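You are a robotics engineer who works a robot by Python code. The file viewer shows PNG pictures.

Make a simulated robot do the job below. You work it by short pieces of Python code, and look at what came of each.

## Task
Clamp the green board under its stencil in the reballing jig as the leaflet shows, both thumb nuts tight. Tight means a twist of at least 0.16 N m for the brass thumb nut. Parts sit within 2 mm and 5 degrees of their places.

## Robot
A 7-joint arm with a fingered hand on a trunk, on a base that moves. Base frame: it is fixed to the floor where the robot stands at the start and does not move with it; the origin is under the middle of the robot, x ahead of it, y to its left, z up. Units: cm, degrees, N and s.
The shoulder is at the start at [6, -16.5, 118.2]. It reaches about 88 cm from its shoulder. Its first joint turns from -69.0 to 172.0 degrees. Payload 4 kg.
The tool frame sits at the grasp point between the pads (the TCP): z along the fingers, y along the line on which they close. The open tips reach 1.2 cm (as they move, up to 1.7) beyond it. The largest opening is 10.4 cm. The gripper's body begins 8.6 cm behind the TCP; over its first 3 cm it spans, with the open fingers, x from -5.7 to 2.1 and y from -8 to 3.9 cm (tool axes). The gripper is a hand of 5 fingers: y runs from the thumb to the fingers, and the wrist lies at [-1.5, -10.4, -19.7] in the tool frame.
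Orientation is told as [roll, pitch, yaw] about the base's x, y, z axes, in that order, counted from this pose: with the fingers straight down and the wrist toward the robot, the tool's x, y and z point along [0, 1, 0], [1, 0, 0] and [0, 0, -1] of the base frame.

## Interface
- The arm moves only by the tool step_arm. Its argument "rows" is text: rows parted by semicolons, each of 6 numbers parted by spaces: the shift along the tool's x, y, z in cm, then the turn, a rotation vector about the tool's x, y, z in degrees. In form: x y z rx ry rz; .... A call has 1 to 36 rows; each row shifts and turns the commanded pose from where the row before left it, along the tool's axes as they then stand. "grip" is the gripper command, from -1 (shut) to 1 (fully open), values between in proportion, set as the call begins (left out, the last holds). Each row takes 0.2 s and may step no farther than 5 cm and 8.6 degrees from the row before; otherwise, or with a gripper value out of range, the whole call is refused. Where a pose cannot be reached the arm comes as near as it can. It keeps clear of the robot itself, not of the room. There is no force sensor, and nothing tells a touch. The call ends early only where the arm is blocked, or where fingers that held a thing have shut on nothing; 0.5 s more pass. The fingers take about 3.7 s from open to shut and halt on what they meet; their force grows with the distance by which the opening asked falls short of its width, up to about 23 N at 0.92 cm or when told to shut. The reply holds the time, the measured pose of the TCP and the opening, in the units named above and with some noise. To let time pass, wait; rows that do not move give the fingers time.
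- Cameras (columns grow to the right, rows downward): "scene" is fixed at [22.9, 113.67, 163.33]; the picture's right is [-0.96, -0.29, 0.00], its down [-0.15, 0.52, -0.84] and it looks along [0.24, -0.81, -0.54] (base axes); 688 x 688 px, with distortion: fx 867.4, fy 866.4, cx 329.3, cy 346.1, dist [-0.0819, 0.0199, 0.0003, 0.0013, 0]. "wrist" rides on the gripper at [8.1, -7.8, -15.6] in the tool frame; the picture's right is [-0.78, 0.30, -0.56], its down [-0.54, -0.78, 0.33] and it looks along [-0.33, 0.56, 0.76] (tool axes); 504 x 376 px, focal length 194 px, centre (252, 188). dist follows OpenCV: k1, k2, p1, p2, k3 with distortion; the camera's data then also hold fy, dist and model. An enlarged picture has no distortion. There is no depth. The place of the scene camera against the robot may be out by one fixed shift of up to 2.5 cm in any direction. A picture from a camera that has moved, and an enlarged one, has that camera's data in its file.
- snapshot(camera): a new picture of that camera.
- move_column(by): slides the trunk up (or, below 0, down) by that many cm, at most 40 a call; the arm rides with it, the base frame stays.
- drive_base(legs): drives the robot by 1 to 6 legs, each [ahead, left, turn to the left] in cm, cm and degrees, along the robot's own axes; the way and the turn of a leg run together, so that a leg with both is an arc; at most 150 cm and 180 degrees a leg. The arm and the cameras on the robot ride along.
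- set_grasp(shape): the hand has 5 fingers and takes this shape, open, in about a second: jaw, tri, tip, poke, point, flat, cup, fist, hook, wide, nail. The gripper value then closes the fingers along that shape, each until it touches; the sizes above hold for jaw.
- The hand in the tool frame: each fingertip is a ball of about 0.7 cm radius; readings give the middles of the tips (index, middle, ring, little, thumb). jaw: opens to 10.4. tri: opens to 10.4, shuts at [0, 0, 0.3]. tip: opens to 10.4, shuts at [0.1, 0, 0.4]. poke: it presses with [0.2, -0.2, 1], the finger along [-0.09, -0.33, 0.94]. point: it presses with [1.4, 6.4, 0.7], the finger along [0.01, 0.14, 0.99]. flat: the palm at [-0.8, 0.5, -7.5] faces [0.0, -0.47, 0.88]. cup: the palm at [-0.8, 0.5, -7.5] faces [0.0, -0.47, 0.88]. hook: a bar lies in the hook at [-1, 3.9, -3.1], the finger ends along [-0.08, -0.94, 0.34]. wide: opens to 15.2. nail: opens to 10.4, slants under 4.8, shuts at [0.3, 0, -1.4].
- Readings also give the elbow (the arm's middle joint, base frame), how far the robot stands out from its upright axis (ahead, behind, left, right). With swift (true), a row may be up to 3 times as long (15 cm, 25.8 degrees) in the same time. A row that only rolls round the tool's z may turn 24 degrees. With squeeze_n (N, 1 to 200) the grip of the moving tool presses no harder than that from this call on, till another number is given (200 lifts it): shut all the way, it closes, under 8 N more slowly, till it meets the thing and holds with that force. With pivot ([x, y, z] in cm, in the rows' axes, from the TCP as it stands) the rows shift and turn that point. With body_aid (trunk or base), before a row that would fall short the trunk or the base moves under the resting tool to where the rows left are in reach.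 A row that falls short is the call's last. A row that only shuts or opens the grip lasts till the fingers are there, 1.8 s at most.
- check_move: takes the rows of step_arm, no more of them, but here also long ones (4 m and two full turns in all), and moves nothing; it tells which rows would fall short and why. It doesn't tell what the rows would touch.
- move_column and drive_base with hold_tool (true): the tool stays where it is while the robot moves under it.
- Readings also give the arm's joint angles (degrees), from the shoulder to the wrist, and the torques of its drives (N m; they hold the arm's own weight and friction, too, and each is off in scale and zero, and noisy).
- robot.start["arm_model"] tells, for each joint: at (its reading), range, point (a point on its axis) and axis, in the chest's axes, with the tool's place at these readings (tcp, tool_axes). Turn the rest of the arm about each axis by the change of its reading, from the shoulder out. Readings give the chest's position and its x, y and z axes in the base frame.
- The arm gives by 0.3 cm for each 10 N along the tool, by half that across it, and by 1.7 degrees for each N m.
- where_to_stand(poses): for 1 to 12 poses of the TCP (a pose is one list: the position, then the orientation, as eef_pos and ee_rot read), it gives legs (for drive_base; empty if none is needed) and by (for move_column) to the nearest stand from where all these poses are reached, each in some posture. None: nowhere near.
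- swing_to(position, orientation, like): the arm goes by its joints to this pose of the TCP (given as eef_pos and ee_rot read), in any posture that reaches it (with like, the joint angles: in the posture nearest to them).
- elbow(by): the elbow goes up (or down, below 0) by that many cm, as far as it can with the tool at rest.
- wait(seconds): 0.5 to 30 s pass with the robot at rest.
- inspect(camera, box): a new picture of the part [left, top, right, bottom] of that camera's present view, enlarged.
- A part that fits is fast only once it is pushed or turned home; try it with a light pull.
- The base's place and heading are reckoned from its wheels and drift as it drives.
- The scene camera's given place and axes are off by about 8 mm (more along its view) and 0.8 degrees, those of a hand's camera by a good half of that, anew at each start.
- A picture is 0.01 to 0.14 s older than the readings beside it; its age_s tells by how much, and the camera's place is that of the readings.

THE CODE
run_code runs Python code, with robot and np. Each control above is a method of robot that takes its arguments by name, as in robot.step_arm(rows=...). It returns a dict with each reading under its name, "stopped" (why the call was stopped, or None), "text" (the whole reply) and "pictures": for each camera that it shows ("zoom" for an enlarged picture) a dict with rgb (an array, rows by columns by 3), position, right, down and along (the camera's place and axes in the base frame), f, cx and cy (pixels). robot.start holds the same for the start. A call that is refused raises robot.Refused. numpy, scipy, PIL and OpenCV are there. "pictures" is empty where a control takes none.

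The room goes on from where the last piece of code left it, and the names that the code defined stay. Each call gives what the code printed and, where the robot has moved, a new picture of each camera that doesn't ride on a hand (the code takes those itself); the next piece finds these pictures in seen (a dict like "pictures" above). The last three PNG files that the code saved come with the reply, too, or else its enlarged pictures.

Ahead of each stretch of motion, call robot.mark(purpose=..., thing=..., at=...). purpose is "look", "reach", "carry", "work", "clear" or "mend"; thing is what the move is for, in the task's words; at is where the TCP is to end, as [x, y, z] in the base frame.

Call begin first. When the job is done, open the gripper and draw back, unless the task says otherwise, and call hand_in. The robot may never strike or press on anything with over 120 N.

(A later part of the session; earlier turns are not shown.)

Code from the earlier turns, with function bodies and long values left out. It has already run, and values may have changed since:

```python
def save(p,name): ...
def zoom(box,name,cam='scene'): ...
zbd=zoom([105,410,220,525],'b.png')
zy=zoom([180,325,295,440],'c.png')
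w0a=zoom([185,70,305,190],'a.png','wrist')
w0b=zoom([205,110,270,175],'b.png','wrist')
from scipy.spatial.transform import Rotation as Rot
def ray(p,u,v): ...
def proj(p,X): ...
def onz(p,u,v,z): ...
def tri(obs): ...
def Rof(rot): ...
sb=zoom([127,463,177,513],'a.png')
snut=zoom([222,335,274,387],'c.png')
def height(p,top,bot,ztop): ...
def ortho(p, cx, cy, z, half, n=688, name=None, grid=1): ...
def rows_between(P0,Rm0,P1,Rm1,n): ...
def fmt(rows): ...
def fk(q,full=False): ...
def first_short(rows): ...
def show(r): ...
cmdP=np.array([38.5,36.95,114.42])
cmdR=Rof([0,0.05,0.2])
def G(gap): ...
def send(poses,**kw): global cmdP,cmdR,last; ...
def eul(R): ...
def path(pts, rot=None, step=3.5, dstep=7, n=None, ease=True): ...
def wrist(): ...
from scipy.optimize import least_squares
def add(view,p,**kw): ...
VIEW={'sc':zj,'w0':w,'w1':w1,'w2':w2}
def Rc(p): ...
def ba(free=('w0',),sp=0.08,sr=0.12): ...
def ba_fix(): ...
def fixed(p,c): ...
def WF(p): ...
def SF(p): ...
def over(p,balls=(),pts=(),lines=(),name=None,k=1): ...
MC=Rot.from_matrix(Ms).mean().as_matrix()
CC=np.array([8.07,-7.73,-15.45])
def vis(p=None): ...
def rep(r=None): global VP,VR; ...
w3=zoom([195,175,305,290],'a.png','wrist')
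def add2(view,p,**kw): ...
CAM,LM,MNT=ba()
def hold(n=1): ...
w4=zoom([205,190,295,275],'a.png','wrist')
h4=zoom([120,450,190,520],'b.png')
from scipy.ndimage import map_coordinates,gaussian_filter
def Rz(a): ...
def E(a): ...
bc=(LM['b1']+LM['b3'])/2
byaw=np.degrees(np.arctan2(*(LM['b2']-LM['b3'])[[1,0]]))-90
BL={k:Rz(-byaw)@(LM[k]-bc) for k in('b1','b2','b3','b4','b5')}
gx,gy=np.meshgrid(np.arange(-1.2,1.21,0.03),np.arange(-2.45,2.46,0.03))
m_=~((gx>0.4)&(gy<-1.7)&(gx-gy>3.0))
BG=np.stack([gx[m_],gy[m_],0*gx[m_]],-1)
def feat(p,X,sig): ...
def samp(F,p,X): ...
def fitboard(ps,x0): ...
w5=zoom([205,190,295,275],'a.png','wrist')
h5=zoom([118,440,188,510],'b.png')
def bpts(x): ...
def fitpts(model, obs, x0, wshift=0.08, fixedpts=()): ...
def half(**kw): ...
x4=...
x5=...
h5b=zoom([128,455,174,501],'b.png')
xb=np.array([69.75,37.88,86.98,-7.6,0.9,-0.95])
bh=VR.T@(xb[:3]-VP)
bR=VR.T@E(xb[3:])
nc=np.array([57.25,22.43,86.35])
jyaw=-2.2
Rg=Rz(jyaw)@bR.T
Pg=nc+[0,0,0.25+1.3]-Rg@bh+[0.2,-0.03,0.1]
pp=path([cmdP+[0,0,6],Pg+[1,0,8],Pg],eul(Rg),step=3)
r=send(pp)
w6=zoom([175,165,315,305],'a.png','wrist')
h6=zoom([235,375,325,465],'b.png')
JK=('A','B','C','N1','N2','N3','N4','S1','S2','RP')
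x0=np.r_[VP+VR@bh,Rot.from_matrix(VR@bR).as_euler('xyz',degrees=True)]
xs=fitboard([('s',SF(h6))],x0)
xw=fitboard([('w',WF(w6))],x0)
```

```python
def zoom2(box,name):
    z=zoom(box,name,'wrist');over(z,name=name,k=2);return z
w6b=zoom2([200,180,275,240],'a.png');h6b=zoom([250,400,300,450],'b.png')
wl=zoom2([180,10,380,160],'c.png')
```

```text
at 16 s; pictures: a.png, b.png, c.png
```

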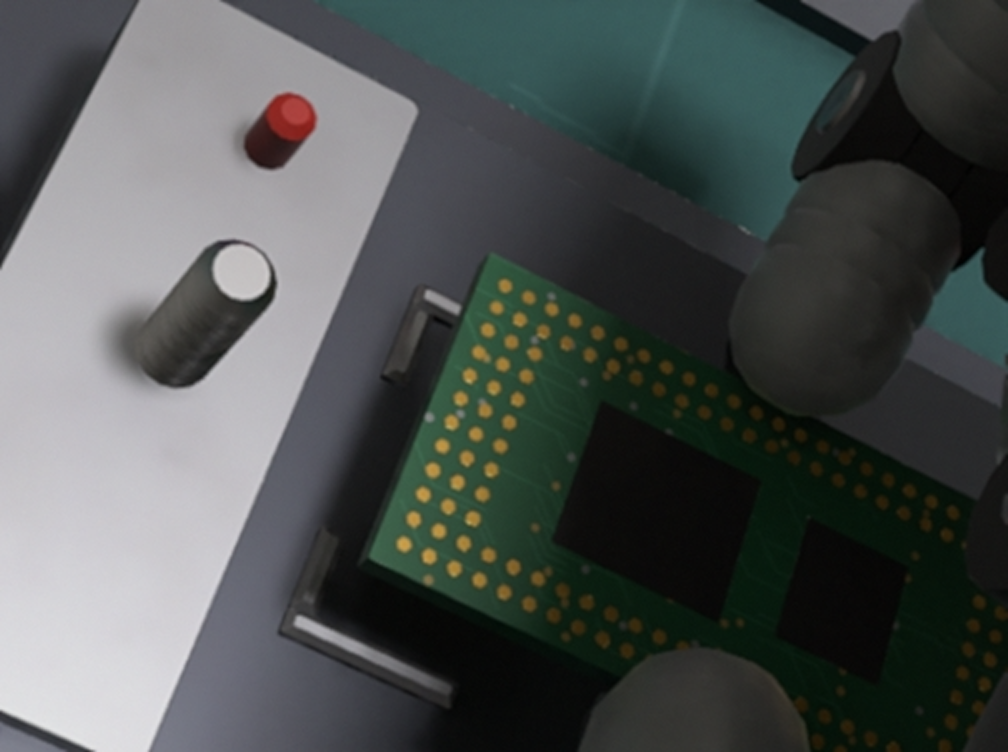

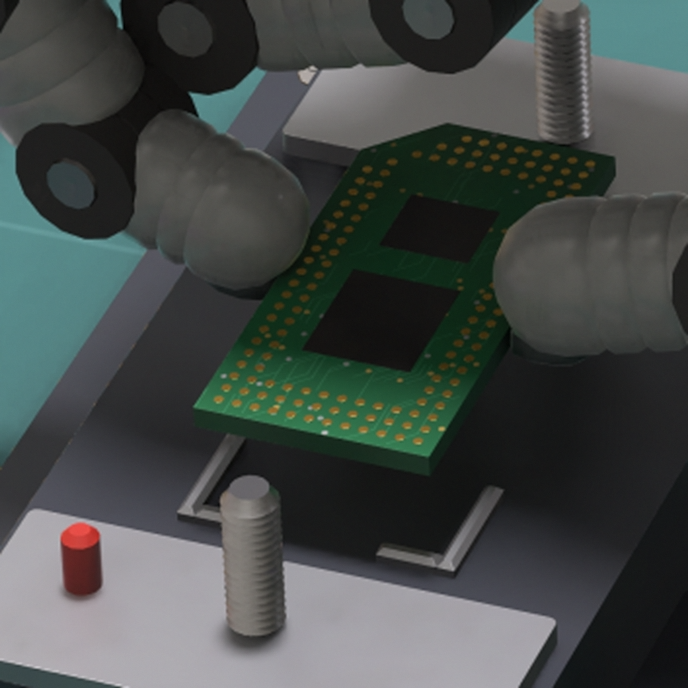

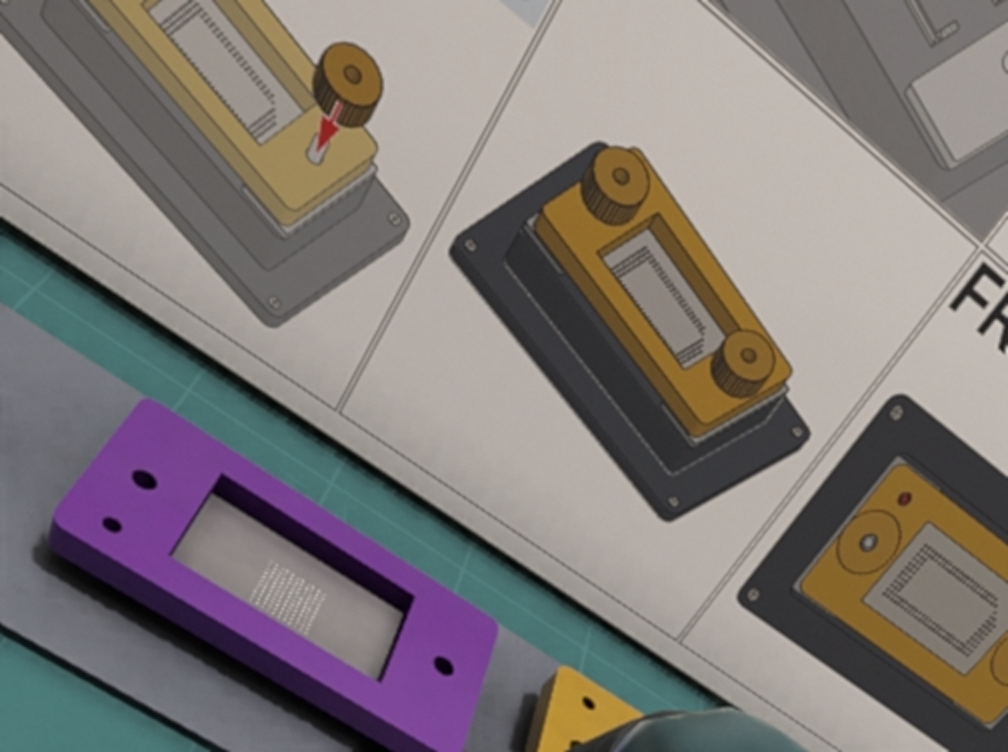

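```python
VIEW['w6']=w6
add2('w6',w6,A=(260,44),B=(56,405),C=(746,691))
add2('w6',w6b,S1=(241,271),RP=(294,112),N1=(420,286),N2=(283,627),e1=(492,253),e2=(366,558),ec4=(603,402),ec1=(761,482),ec2=(719,619),ec3=(553,540),ed4=(809,519),ed1=(909,567),ed2=(878,683),ed3=(776,635),PD1=(417,106))
add2('w6',wl,P1=(144,480),PK=(111.5,525),P2=(443.5,665.5),YK=(588,703))
add('sc',zbd,P2=(568.5,46));add('sc',zy,YK=(129.5,437.5));add('w0',w0b,YK=(395,71.5))
add('sc',h6b,S1=(249,487),RP=(80,529),N1=(178,513),N2=(453,571),e1=(193,408),e2=(431,458),ec1=(355,270),ec2=(460,290),ec3=(411,372),ec4=(303,350),ed1=(413,194),ed2=(499,211),ed3=(468,263),ed4=(380,246),PD1=(30,510))
add('sc',zy,Y1=(198,451.5),Y2=(340,267.5));add('w0',w0b,Y1=(386.5,88.5),Y2=(490,180.5))
add('sc',snut,NA=(197,245),NB=(511,303));add('w0',w0a,NA=(387.5,239),NB=(378.5,262))
CAM,LM,MNT=ba(sp=0.1,sr=0.15)
for k,v in LM.items(): print(k,v,end='; ')
print()
nc=np.mean([LM[k] for k in('N1','N2','N3','N4')],0);print('nest',nc,'studs',(LM['S1']+LM['S2'])/2,'screws',(LM['A']+LM['C'])/2,np.linalg.norm(LM['S1']-LM['S2']))
for a,b in(('S1','S2'),('N1','N4'),('N2','N3'),('B','C')): print(np.degrees(np.arctan2(*(LM[a]-LM[b])[[1,0]]))-90)
def remodel():
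    global bc,byaw
    bc=(LM['b1']+LM['b3'])/2;byaw=np.degrees(np.arctan2(*(LM['b2']-LM['b3'])[[1,0]]))-90
    for k,uv in dict(b1=(86,440),b2=(326,497),b3=(580,160),b4=(412,120),b5=(313,149),c1=(281,284),c2=(390,309),c3=(322,401),c4=(211,374),d1=(357,199),d2=(446,220),d3=(403,279),d4=(313,257)).items():
        BL[k]=Rz(-byaw)@(onz(SF(sb),*uv,bc[2])-bc)
remodel()
x6=fitpts(BL,[('s',SF(h6b),dict(b1=(193,408),b2=(431,458),b3=(616,157),b4=(449,124),b5=(359,150),c1=(355,270),c2=(460,290),c3=(411,372),c4=(303,350),d1=(413,194),d2=(499,211),d3=(468,263),d4=(380,246))),('w',fixed(w6b,CAM['w6']),half(b1=(492,253),b2=(366,558),c4=(603,402),c1=(761,482),c2=(719,619),c3=(553,540),d4=(809,519),d1=(909,567),d2=(878,683),d3=(776,635)))],xs,wshift=0.005)
for X,k in zip(bpts(x6),('N1','N2','N3')): print(X-LM[k])
```

```text
rms 0.48408487242367326 mount [ 0.1   0.    0.03  0.32 -0.55  0.02]
sc [-1.11  0.7  -1.37 -0.29 -0.59 -0.06]
w0 [-0.04 -0.07  0.02 -0.1   0.08  0.01]
w1 [-0.    0.    0.01  0.04  0.04 -0.04]
w2 [ 0.04  0.02 -0.01  0.05 -0.   -0.01]
w3 [ 0.04 -0.05  0.02 -0.02 -0.03  0.02]
w6 [-0.07  0.04 -0.01  0.05 -0.03  0.09]
A [61.44 29.07 84.81]; B [53.65 29.36 84.81]; C [53.15 15.63 84.81]; N1 [58.9  25.07 86.47]; N2 [55.89 25.19 86.47]; N3 [55.67 19.55 86.47]; N4 [58.71 19.43 86.47]; NA [70.94  4.88 85.9 ]; NB [66.76  5.03 85.87]; P1 [69.82 31.76 86.21]; P2 [69.5  22.99 86.21]; PD1 [60.3  25.64 86.62]; PK [67.91 31.83 86.21]; RP [59.32 26.65 87.35]; S1 [57.43 26.73 88.36]; S2 [57.1  17.97 88.36]; T1 [74.36 41.06 84.61]; T2 [65.98 41.36 84.61]; Y1 [69.34 18.49 86.19]; Y2 [69.03  9.71 86.17]; YK [71.23 18.43 86.2 ]; b1 [71.41 40.37 85.65]; b2 [68.81 40.47 85.65]; b3 [68.64 35.33 85.66]; b4 [70.51 35.22 85.65]; b5 [71.26 35.88 85.65]; e1 [58.73 24.93 87.75]; e2 [56.11 25.1  87.8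 ]; ec1 [57.88 22.39 87.84]; ec2 [56.71 22.47 87.89]; ec3 [56.77 23.85 87.83]; ec4 [57.96 23.77 87.8 ]; ed1 [57.72 21.06 87.9 ]; ed2 [56.74 21.13 87.93]; ed3 [56.78 22.   87.87]; ed4 [57.77 21.94 87.85]; i2 [64.58 37.23 97.14]; i3 [72.7  37.62 87.59]; t2 [59.   37.45 97.32]; t3 [67.09 37.87 87.85]; 
nest [57.29 22.31 86.47] studs [57.27 22.35 88.36] screws [57.29 22.35 84.81] 8.760536821452256
-2.1404419575727758
-1.9459512593573436
-2.24777375439848
-2.0937052135393373
fit [57.29 22.44 87.85 -1.76  0.78 -2.72 -0.    0.   -0.  ] rms 0.82
[-0.19 -0.12  1.29]
[ 0.23 -0.11  1.33]
[0.18 0.38 1.48]
at 16 s; pictures: none, as the robot has not moved
```

```python
def adjust(dP,drot,about):
    Rd=E(drot);R=Rd@cmdR;P=cmdP+np.array(dP)+(Rd@(VP-about)-(VP-about));return P,eul(R)
P,e=adjust([-0.01,-0.11,-0.8],[1.5,-0.4,0.6],x6[:3])
r=send(path([P],e,n=4));rep()
w7=zoom2([200,180,275,240],'a.png');h7=zoom([250,400,300,450],'b.png');w7a=zoom2([175,165,315,305],'c.png')
```

```text
t 17.1 stop None cmd [57.53 22.32 86.31] [ 9.13 -0.85 -3.2 ] | meas [57.28, 22.46, 86.19] [9.0, -0.7, -3.6] | vis [57.31 22.48 86.23] [ 8.91 -0.72 -3.54] 
   gap 2.0 idx [0.21, 1.64, -1.36] th [0.17, -2.03, -1.54] q [72.8, 18.8, -101.2, 125.7, -150.9, 94.3, -64.5] tq [10.43, -1.13, 5.91, 2.28, -1.09, 0.21, 0.07]
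at 17 s; pictures: scene, a.png, b.png, c.png
```

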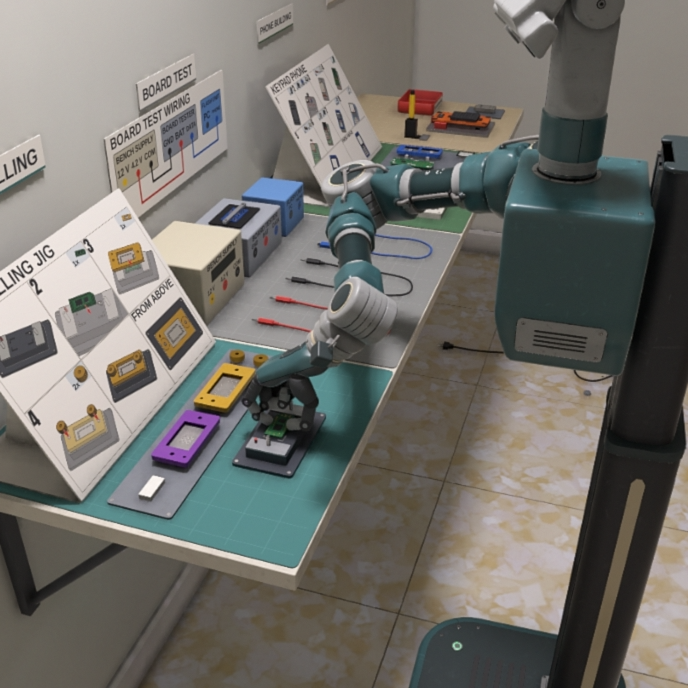

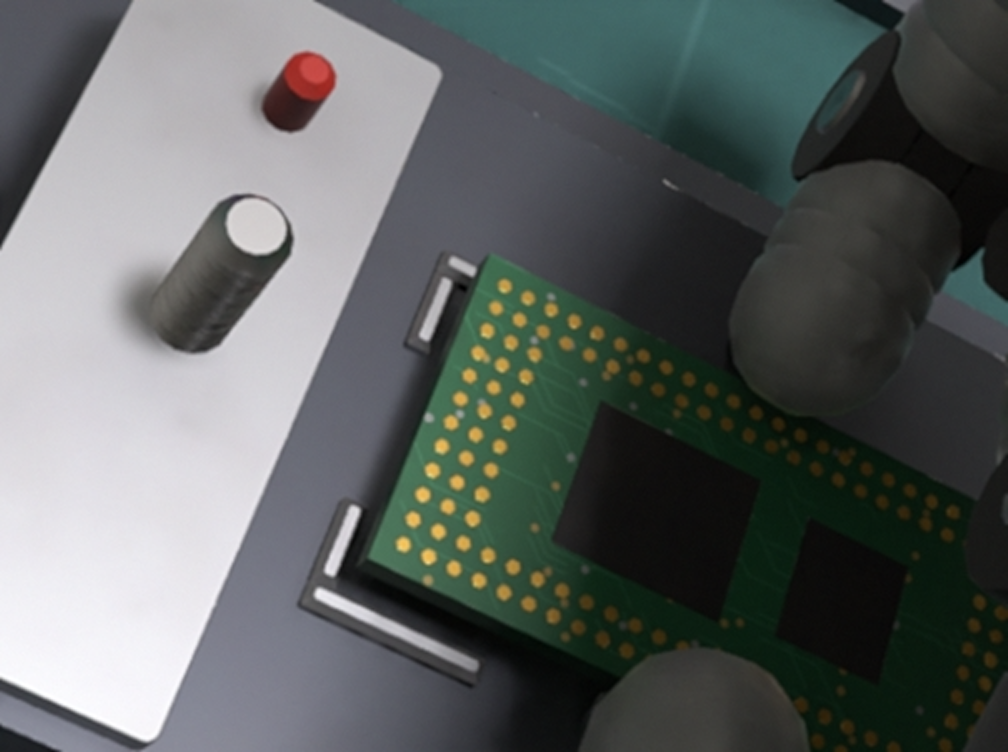

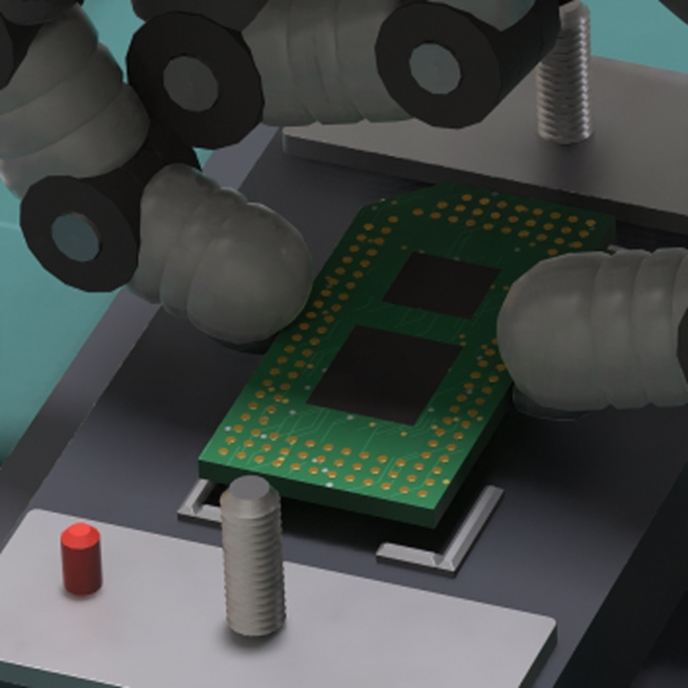

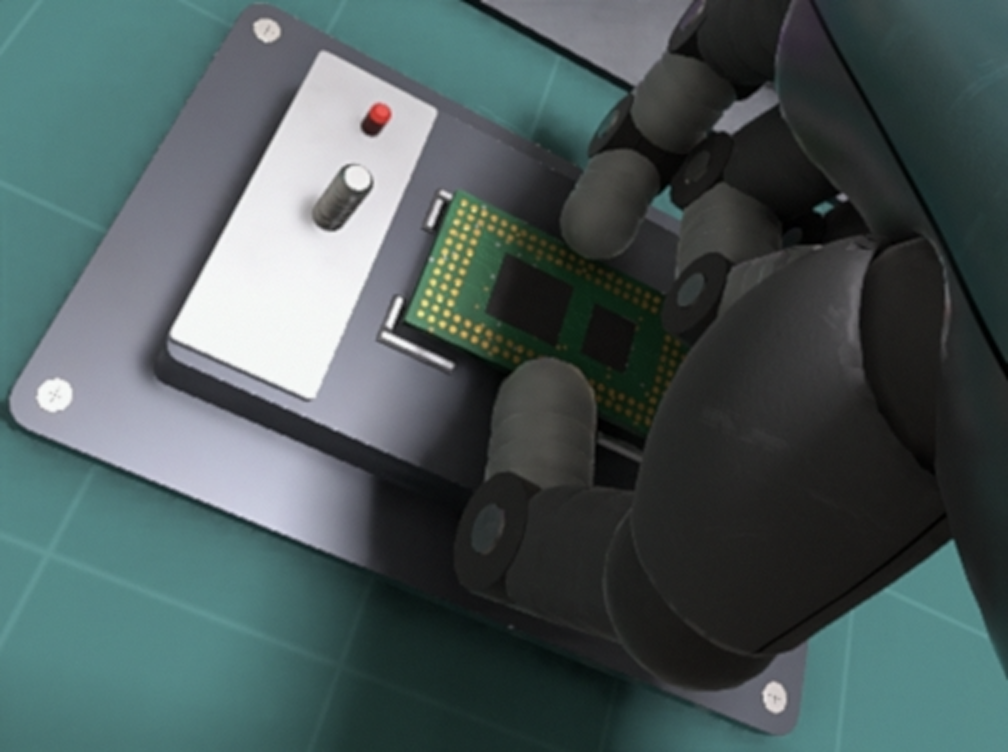

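```python
def pnp(obs,sp=0.1,sr=0.15):
    p0=WF(obs[0][0]);R=Rc(p0);P=np.array(p0['position'])
    cam=lambda x:(P+x[:3],E(x[3:])@R)
    def res(x):
        e=[]
        for p,d in obs:
            q=fixed(p,cam(x))
            for k,uv in d.items(): e+=list((proj(q,LM[k])-uv)/0.7)
        return np.r_[e,x[:3]/sp,x[3:]/sr]
    o=least_squares(res,np.zeros(6));print('pnp',o.x,np.sqrt(np.mean(o.fun**2)).round(2));return cam(o.x)
c7=pnp([(w7a,half(A=(266,30),B=(54.5,395),C=(775,697))),(w7,half(S1=(256,226),RP=(313,71),N1=(444,253),N2=(303,600),PD1=(442,71)))])
bw=half(b1=(492,253),b2=(366,558),c4=(603,402),c1=(761,482),c2=(719,619),c3=(553,540),d4=(809,519),d1=(909,567),d2=(878,683),d3=(776,635))
x7=fitpts(BL,[('s',SF(h7),dict(b1=(198,460),b2=(435,511),b3=(616,217),b5=(360,209),c1=(357,325),c2=(462,346),c3=(414,426),c4=(306,404),d1=(414,251),d2=(501,268),d3=(470,319),d4=(382,302))),('w',fixed(w7,c7),bw)],x6,wshift=0.005)
```

```text
pnp [ 0.08 -0.04  0.07 -0.01 -0.12  0.02] 0.56
fit [57.33 22.35 87.06 -0.59  0.28 -2.33  0.    0.    0.  ] rms 0.8
at 17 s; pictures: none, as the robot has not moved
```

```python
r=send(path([cmdP+[-0.04,-0.02,-0.38]],n=2));rep()
w8=zoom2([200,180,275,240],'a.png');h8=zoom([250,400,300,450],'b.png')
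```

```text
t 17.8 stop None cmd [57.49 22.3  85.93] [ 9.13 -0.85 -3.2 ] | meas [57.29, 22.41, 85.72] [9.0, -0.7, -3.6] | vis [57.21 22.42 85.89] [ 9.01 -0.83 -3.46] 
   gap 2.0 idx [0.21, 1.64, -1.36] th [0.17, -2.03, -1.54] q [72.5, 18.9, -101.7, 125.5, -151.6, 94.0, -64.3] tq [10.16, 0.0, 6.07, 2.83, -1.06, 0.18, 0.02]
at 18 s; pictures: scene, a.png, b.png
```

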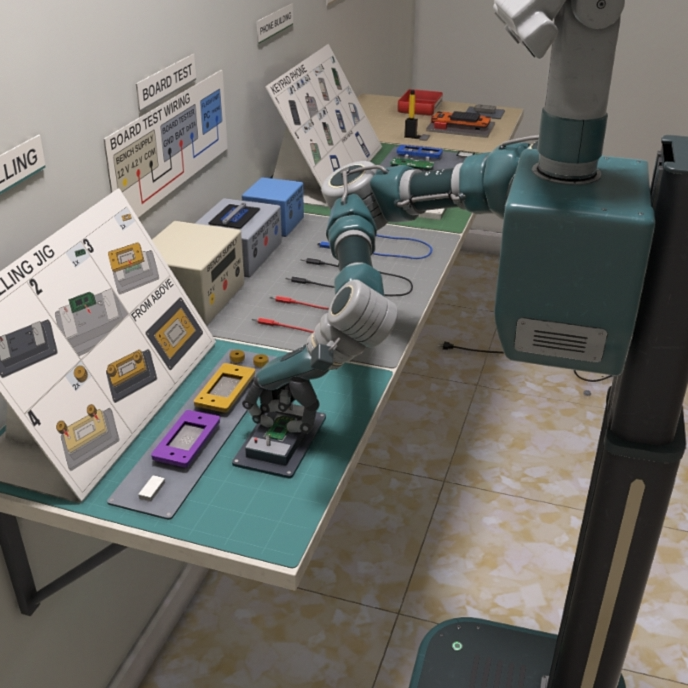

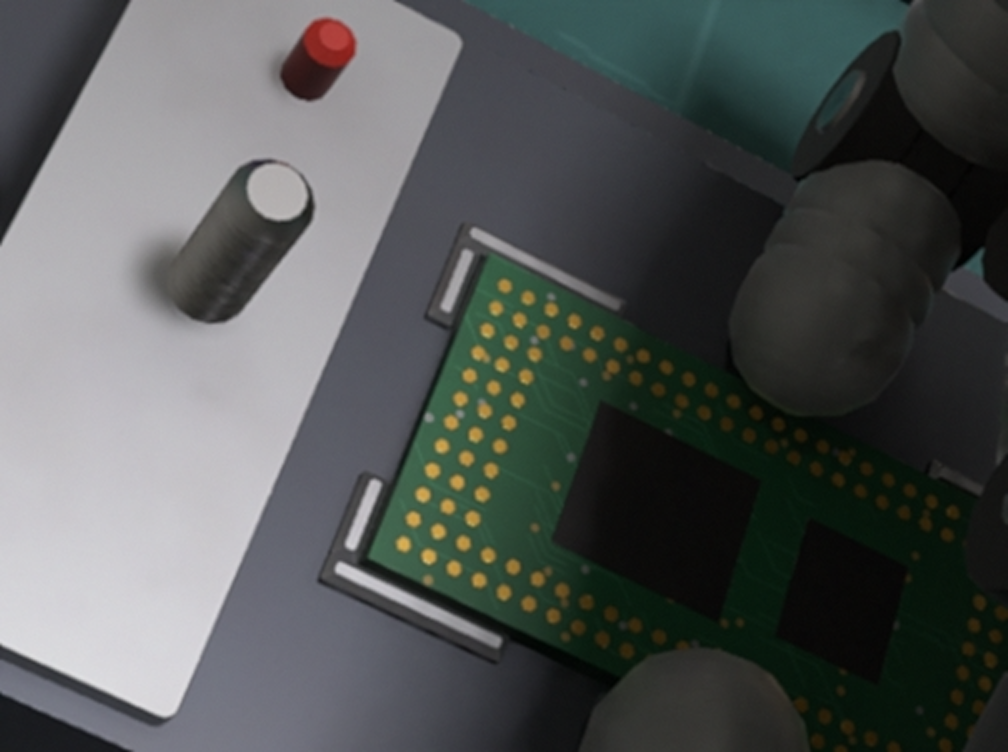

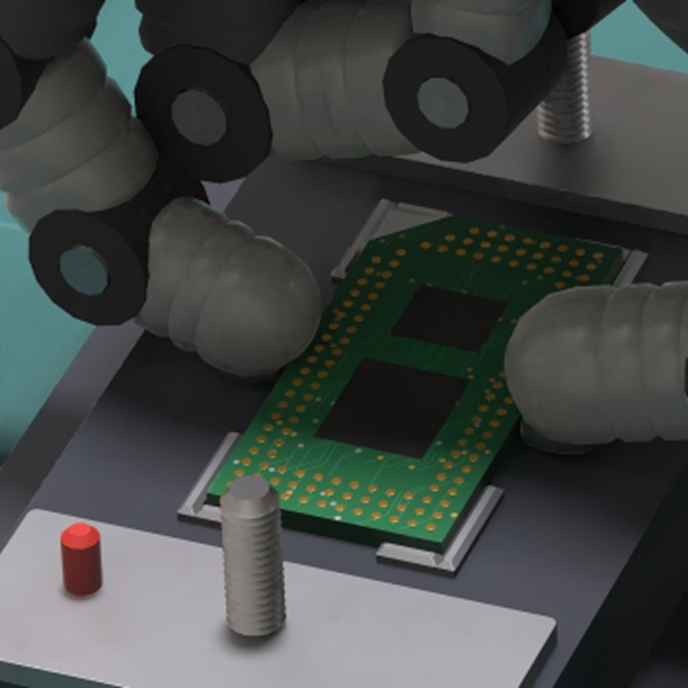

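```python
robot.mark(purpose='clear',thing='green board',at=[57.4,22.3,89])
r=send(hold(1),grip=G(3.7));rep()
yc=(LM['Y1']+LM['Y2'])/2;yyaw=np.degrees(np.arctan2(*(LM['Y1']-LM['Y2'])[[1,0]]))-90;print(yc,yyaw)
h9=zoom([250,400,300,450],'b.png')
if r['finger_gap']>3.2:
    robot.mark(purpose='reach',thing='yellow stencil',at=[yc[0],yc[1],86.2])
    r=send(path([cmdP+[0,0,6.5],[63,18,93.5],[68.6,14.6,91.5]],[0.1,-0.15,-2.0],step=3.2));rep()
    h9=zoom([245,398,305,458],'b.png');w9=zoom2([150,140,330,376],'a.png')
```

```text
t 19.3 stop None cmd [57.49 22.3  85.93] [ 9.13 -0.85 -3.2 ] | meas [57.29, 22.4, 85.73] [9.0, -0.7, -3.6] | vis [57.21 22.41 85.9 ] [ 9.01 -0.81 -3.47] 
   gap 3.68 idx [0.24, 2.62, -1.41] th [0.09, -2.75, -1.37] q [72.5, 18.9, -101.7, 125.5, -151.5, 94.0, -64.3] tq [10.33, -0.66, 6.07, 2.68, -1.07, 0.18, 0.02]
[69.19 14.1  86.18] -2.014888167174263
t 21.6 stop None cmd [68.6 14.6 91.5] [ 0.1  -0.15 -2.  ] | meas [68.41, 14.63, 91.23] [0.0, 0.0, -2.1] | vis [68.36 14.56 91.34] [ 0.27  0.09 -2.17] 
   gap 3.68 idx [0.24, 2.62, -1.41] th [0.09, -2.75, -1.37] q [83.4, 29.7, -95.8, 115.9, -136.4, 85.0, -87.2] tq [11.55, 0.78, 6.84, 0.56, -1.21, 0.0, 0.08]
at 22 s; pictures: scene, b.png, a.png
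```

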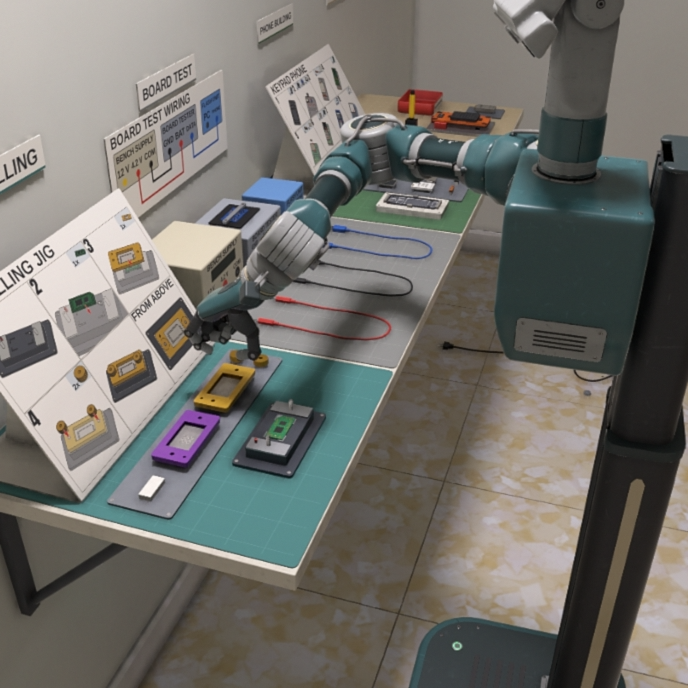

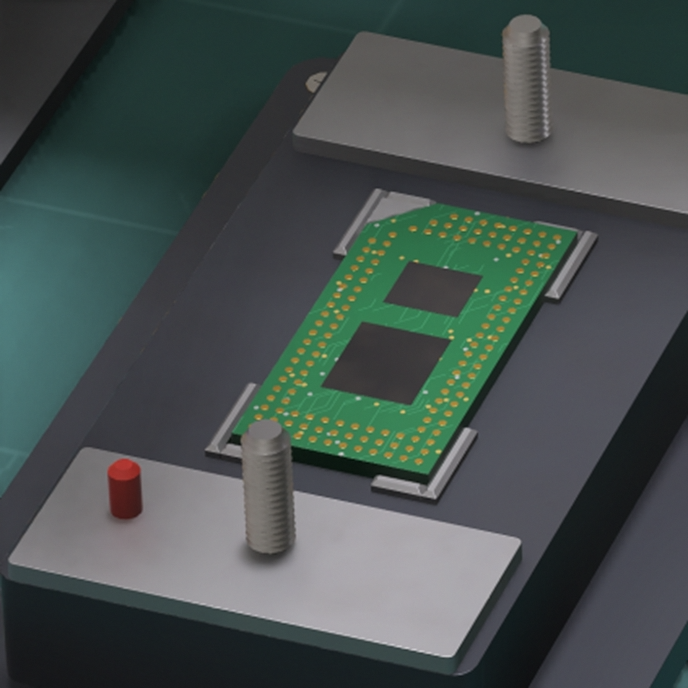

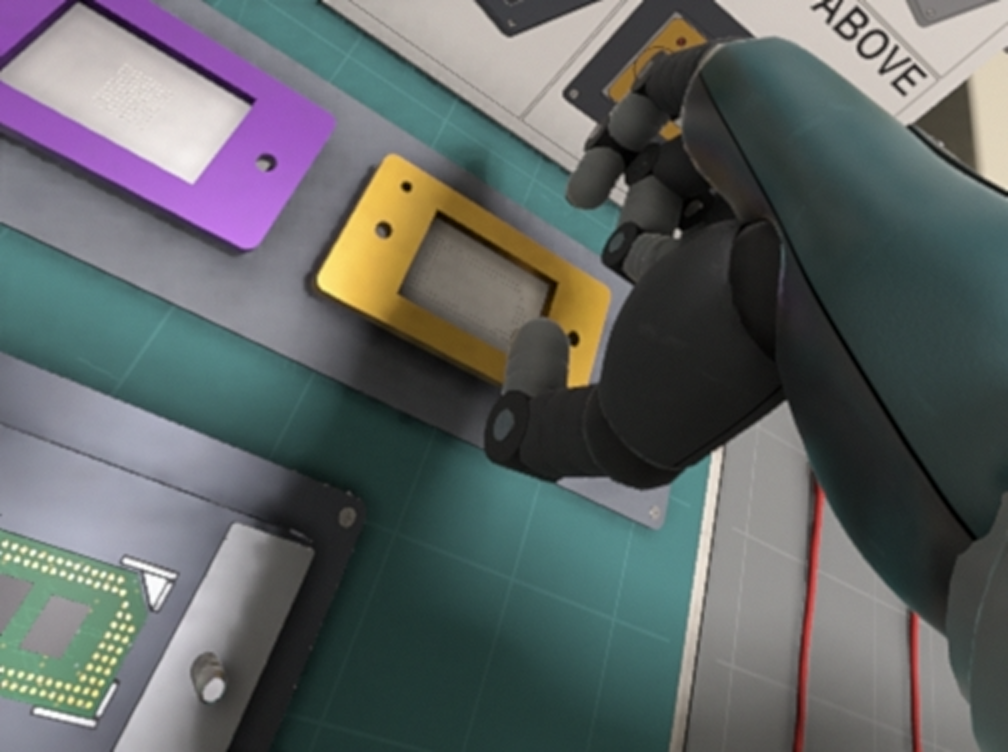

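```python
for k,uv in dict(b1=(230,434),b2=(427,476),b3=(578,229),b4=(437,203),b5=(365,226)).items():
    print(k,onz(SF(h9),*uv,86.6)-(np.array([57.28,22.33,86.6])+Rz(-2.1)@BL[k]))
for k,uv in half(Y1=(384,229),YK=(406,186),Y2=(573,339),P2=(266,163)).items(): print(k,onz(WF(w9),*uv,86.19),LM[k])
w9b=zoom([205,175,295,250],'c.png','wrist');over(w9b,name='c.png',k=2)
r=robot.set_grasp(shape='tri');last=r;print(r['fingertips'])
goal=np.array([yc[0],yc[1],86.2])+[0.22,0.0,0.13]
r=send(path([goal+[0,0,3],goal+[0,0,1.3]],n=5),grip=G(7.3),squeeze_n=10);rep();print(r['fingertips'])
w10=zoom2([180,170,320,300],'a.png');h10=zoom([165,310,280,425],'b.png')
```

```text
b1 [-0.02 -0.01  0.  ]
b2 [-0.03  0.01  0.  ]
b3 [ 0.01 -0.1   0.  ]
b4 [ 0.03 -0.03  0.  ]
b5 [-0.01  0.01  0.  ]
Y1 [69.22 18.39 86.19] [69.34 18.49 86.19]
YK [71.09 18.35 86.19] [71.23 18.43 86.2 ]
Y2 [68.84  9.68 86.19] [69.03  9.71 86.17]
P2 [69.33 22.86 86.19] [69.5  22.99 86.21]
[[0.65, 5.64, 0.31], [-0.82, 5.62, 0.39], [-2.46, -0.71, -5.55], [-3.55, -0.89, -6.22], [0.15, -5.69, 0.17]]
t 24.4 stop None cmd [69.41 14.1  87.63] [ 0.1  -0.15 -2.  ] | meas [69.15, 14.07, 87.25] [0.1, 0.0, -2.1] | vis [69.25 14.23 87.39] [ 0.22  0.03 -2.13] 
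   gap 7.33 idx [0.91, 4.28, 0.43] th [-0.05, -4.48, 0.31] q [79.9, 29.8, -98.5, 112.9, -141.1, 81.1, -86.8] tq [12.61, 0.5, 7.03, 1.42, -1.06, 0.15, 0.07]
[[0.91, 4.28, 0.43], [-0.87, 4.27, 0.37], [-2.46, -0.71, -5.55], [-3.68, -0.81, -6.13], [-0.05, -4.48, 0.31]]
at 24 s; pictures: scene, c.png, a.png, b.png
```

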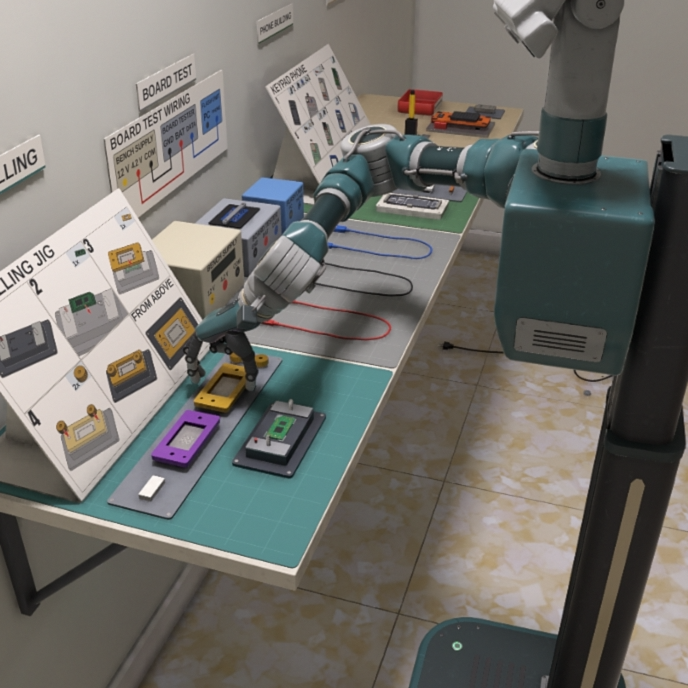

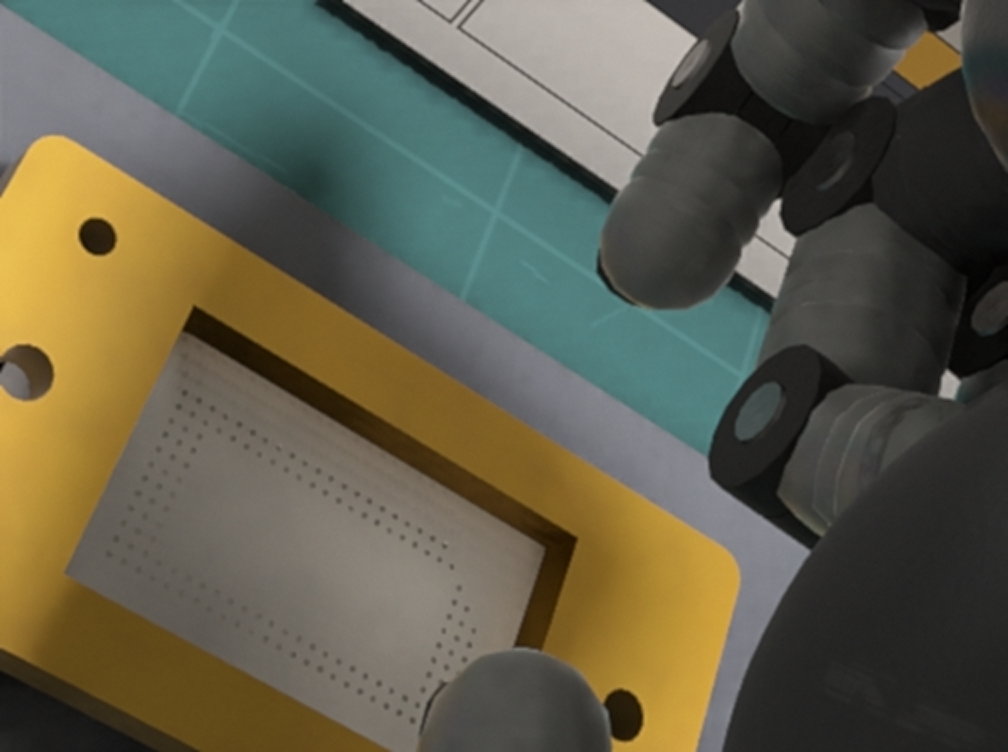

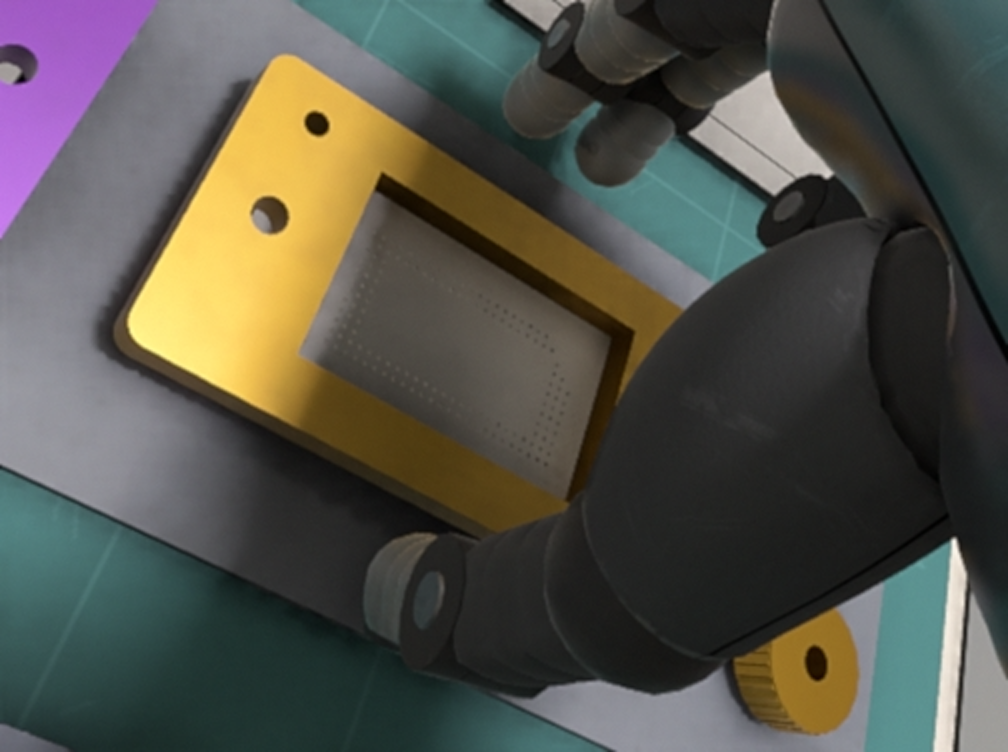

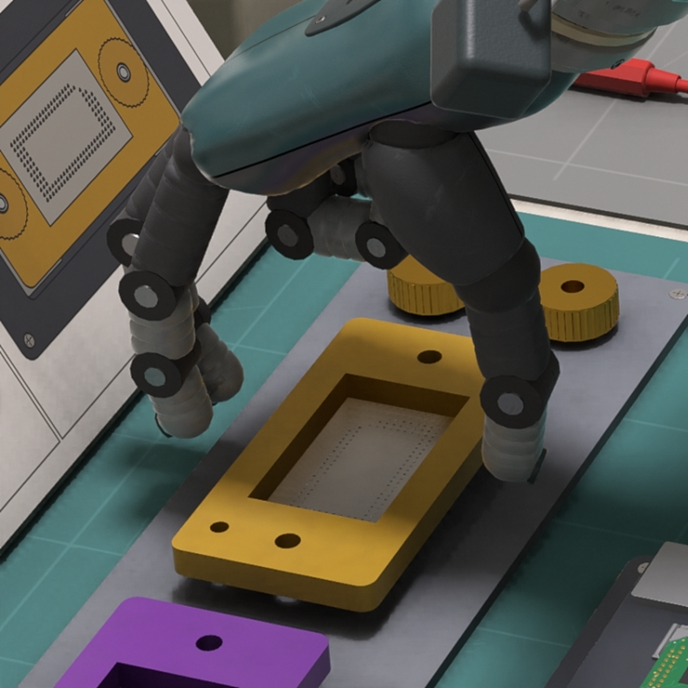

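```python
VIEW['w9']=w9;VIEW['w10']=w10;VIEW['w7']=w7
add2('w7',w7a,A=(266,30),B=(54.5,395),C=(775,697));add2('w7',w7,S1=(256,226),RP=(313,71),N1=(444,253),N2=(303,600),PD1=(442,71))
add2('w9',w9,P2=(266,163),S2=(213,689),T3=(654,511),N4=(178,573));add2('w9',w9b,YK=(97.5,236),Y1=(25,373),Y2=(622,715),W1=(194,305),W2=(66,573),W4=(577,538))
add2('w10',w10,YK=(317,123),Y1=(269.5,215),W1=(382,172),W2=(299,355),W4=(635,331),NB=(816,663))
add('sc',zy,T3=(589,204));add('sc',h10,W1=(248,497),W2=(376,522),W4=(346,373))
CAM,LM,MNT=ba(sp=0.1,sr=0.15)
for k in('A','B','C','S1','S2','RP','PD1','Y1','Y2','YK','W1','W2','W4','NA','NB','T1','T2','T3'): print(k,LM[k],end='; ')
def true_tcp(c):
    R=c[1]@Rot.from_rotvec(np.radians(MNT[3:])).as_matrix().T;P=c[0]-R@MNT[:3];Rt=R@MC.T;return P-Rt@CC,Rt
TP,TR=true_tcp(CAM['w10']);print('\n',TP,eul(TR))
for v,a,b in(('w2','i2','t2'),('w3','i3','t3')):
    P,R=true_tcp(CAM[v]);print(R.T@(LM[a]-P),R.T@(LM[b]-P))
W=fixed(w10,CAM['w10'])
for a,b in(((184,410),(534,107)),((216,375),(608,154)),((512,452),(404,597))):
    X,e=tri([(SF(h10),*a),(W,b[0]/2,b[1]/2)]);print(X,e,TR.T@(X-TP))
yc=(LM['Y1']+LM['Y2'])/2;yyaw=np.degrees(np.arctan2(*(LM['Y1']-LM['Y2'])[[1,0]]))-90;print(yc,yyaw)
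```

```text
rms 0.4538552355801219 mount [ 0.12 -0.03 -0.02  0.26 -0.57  0.11]
sc [-0.89  0.82 -1.26 -0.28 -0.53 -0.19]
w0 [-0.09 -0.02  0.07 -0.09  0.12 -0.03]
w1 [-0.01  0.    0.01  0.05  0.05 -0.04]
w2 [ 0.03  0.01 -0.03  0.04  0.03 -0.03]
w3 [ 0.03 -0.07 -0.01 -0.02 -0.01  0.  ]
w6 [-0.11  0.04 -0.05  0.05 -0.    0.06]
w9 [ 0.04  0.07  0.06  0.02 -0.03  0.06]
w10 [-0.01 -0.02 -0.01 -0.01  0.01 -0.01]
w7 [ 0.04 -0.04  0.04 -0.01 -0.07 -0.  ]
A [61.38 29.08 84.81]; B [53.6  29.38 84.81]; C [53.06 15.64 84.81]; S1 [57.38 26.73 88.36]; S2 [57.04 17.96 88.36]; RP [59.26 26.66 87.36]; PD1 [60.24 25.63 86.62]; Y1 [69.27 18.46 86.18]; Y2 [68.94  9.66 86.15]; YK [71.18 18.38 86.17]; W1 [71.   16.97 86.17]; W2 [67.44 17.1  86.18]; W4 [70.77 11.02 86.17]; NA [70.85  4.83 85.87]; NB [66.66  4.97 85.84]; T1 [74.33 41.05 84.62]; T2 [65.95 41.37 84.62]; T3 [64.46  2.72 84.59]; 
 [69.24 14.21 87.38] [ 0.21  0.04 -2.14]
[ 0.04  2.71 -1.34] [ 0.08 -2.87 -1.51]
[-0.03  2.78 -1.18] [ 0.04 -2.83 -1.43]
[73.54 14.86 86.92] [0.11, 0.11] [0.81 4.28 0.46]
[73.51 13.03 86.88] [0.04, 0.04] [-1.02  4.31  0.49]
[64.64 14.56 87.18] [0.04, 0.04] [ 0.17 -4.61  0.2 ]
[69.1  14.06 86.16] -2.1400388022024543
at 24 s; pictures: none, as the robot has not moved
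```

```python
r=send(path([cmdP+[-0.08,-0.12,-1.2]],n=3));rep()
r=send(hold(1),grip=-1,squeeze_n=12);rep();print(r['fingertips'])
w11=zoom2([180,170,320,300],'a.png');h11=zoom([175,325,280,430],'b.png')
YM={k:Rz(-yyaw)@(LM[k]-yc) for k in('Y1','Y2','YK','W1','W2','W4')}
over(SF(h11),pts=[LM[k] for k in YM],name='b.png');
```

```text
t 25.3 stop None cmd [69.33 13.98 86.43] [ 0.1  -0.15 -2.  ] | meas [69.05, 13.96, 86.15] [0.1, 0.0, -2.2] | vis [69.26 14.1  86.31] [ 0.2  -0.09 -2.21] 
   gap 7.34 idx [0.91, 4.28, 0.43] th [-0.05, -4.48, 0.31] q [78.8, 29.8, -99.3, 112.3, -142.6, 80.3, -86.4] tq [12.01, 0.83, 6.69, 1.32, -1.2, -0.05, 0.09]
t 27.0 stop None cmd [69.33 13.98 86.43] [ 0.1  -0.15 -2.  ] | meas [69.03, 13.93, 86.14] [0.2, 0.0, -2.1] | vis [69.23 14.07 86.31] [ 0.21 -0.11 -2.19] 
   gap 4.98 idx [0.82, 3.19, 0.42] th [0.01, -3.55, 0.32] q [78.8, 29.9, -99.4, 112.4, -142.7, 80.2, -86.4] tq [11.89, 0.63, 7.02, 1.72, -0.94, 0.06, 0.03]
[[0.82, 3.19, 0.42], [-0.92, 3.12, 0.42], [-2.52, -0.7, -6.02], [-3.58, -0.78, -6.67], [0.01, -3.55, 0.32]]
at 27 s; pictures: scene, a.png, b.png
```

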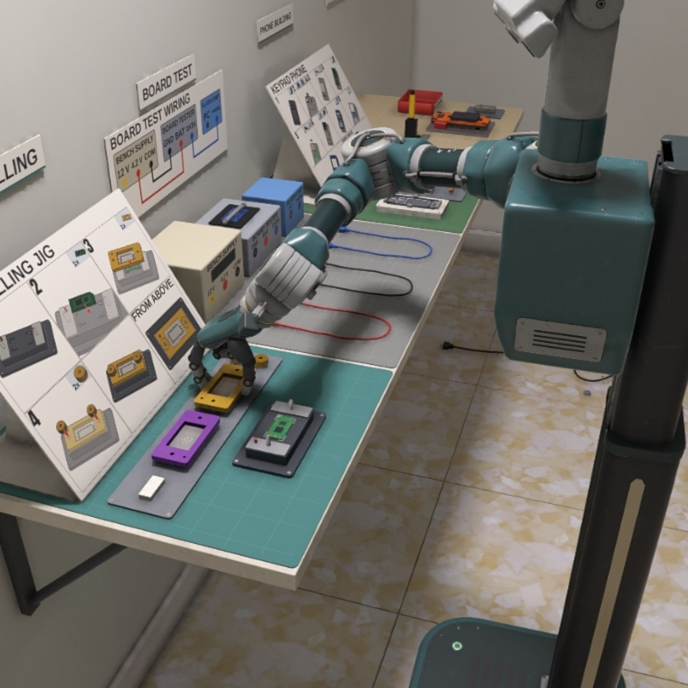

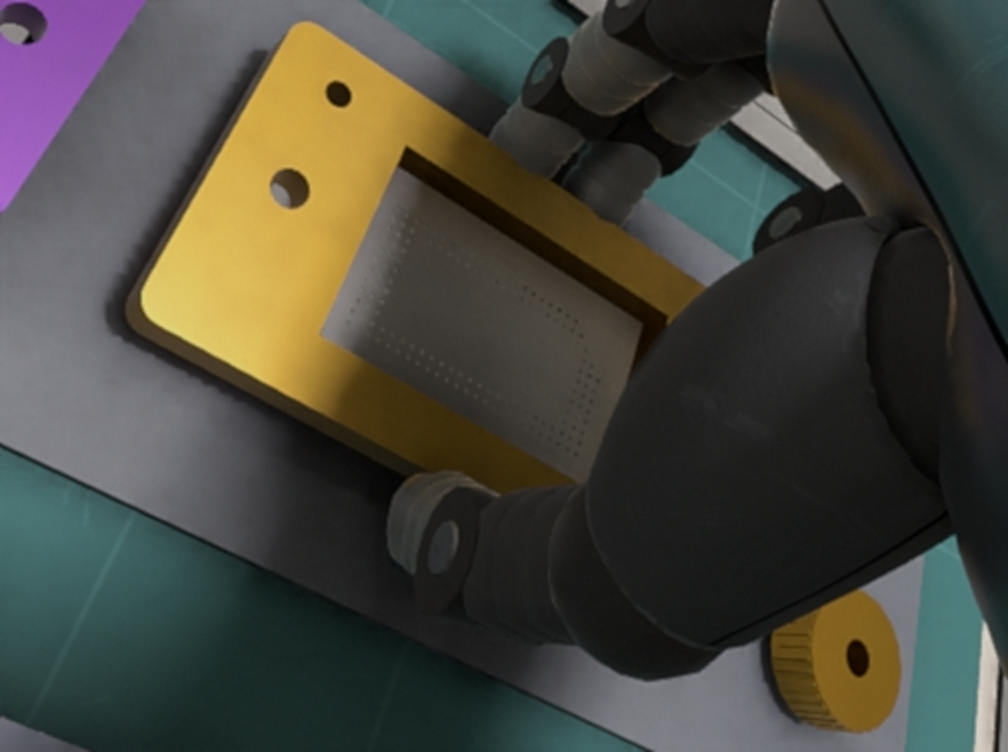

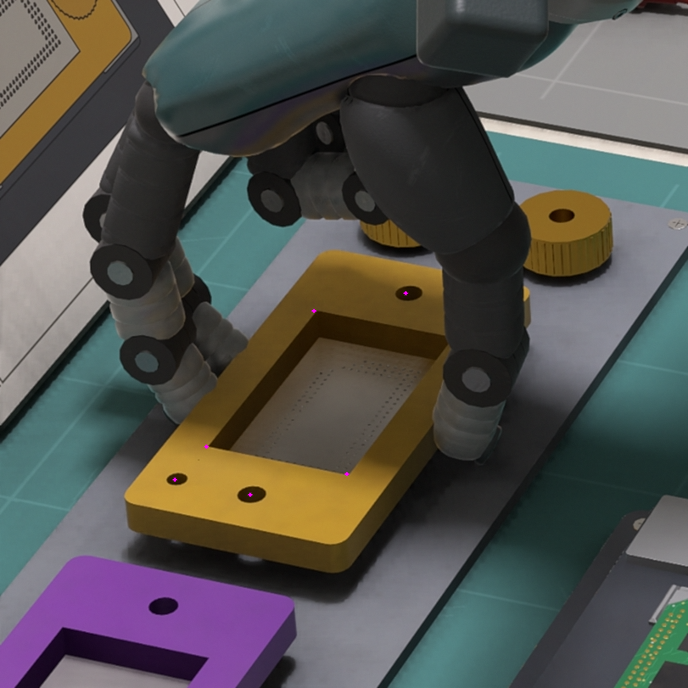

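```python
sc_=(LM['S1']+LM['S2'])/2;jyaw=np.degrees(np.arctan2(*(LM['S1']-LM['S2'])[[1,0]]))-90;print(sc_,jyaw)
robot.mark(purpose='carry',thing='yellow stencil',at=[sc_[0],sc_[1],87.6])
Pg=cmdP+[sc_[0]-69.08,sc_[1]-14.06,3.65]
pp=path([cmdP+[0,0,6],Pg+[0,0,3.5],Pg],step=2.5)
r=send(pp);rep();print(r['fingertips'])
w12=zoom2([165,160,315,310],'a.png');h12=zoom([228,365,328,465],'b.png');w12b=zoom2([180,170,260,240],'c.png')
```

```text
[57.21 22.34 88.36] -2.2318157118667017
t 29.7 stop None cmd [57.45 22.26 90.08] [ 0.1  -0.15 -2.  ] | meas [57.3, 22.41, 89.85] [0.2, 0.0, -2.2] | vis [57.41 22.35 89.95] [ 0.2  -0.06 -2.31] 
   gap 4.94 idx [0.9, 3.06, 0.36] th [0.01, -3.55, 0.32] q [84.6, 12.8, -102.5, 124.3, -135.7, 98.0, -64.6] tq [10.73, -0.99, 6.69, 0.92, -1.15, 0.32, -0.01]
[[0.9, 3.06, 0.36], [-0.92, 3.12, 0.42], [-2.48, -0.42, -6.6], [-3.71, -0.44, -7.06], [0.01, -3.55, 0.32]]
at 30 s; pictures: scene, a.png, b.png, c.png
```

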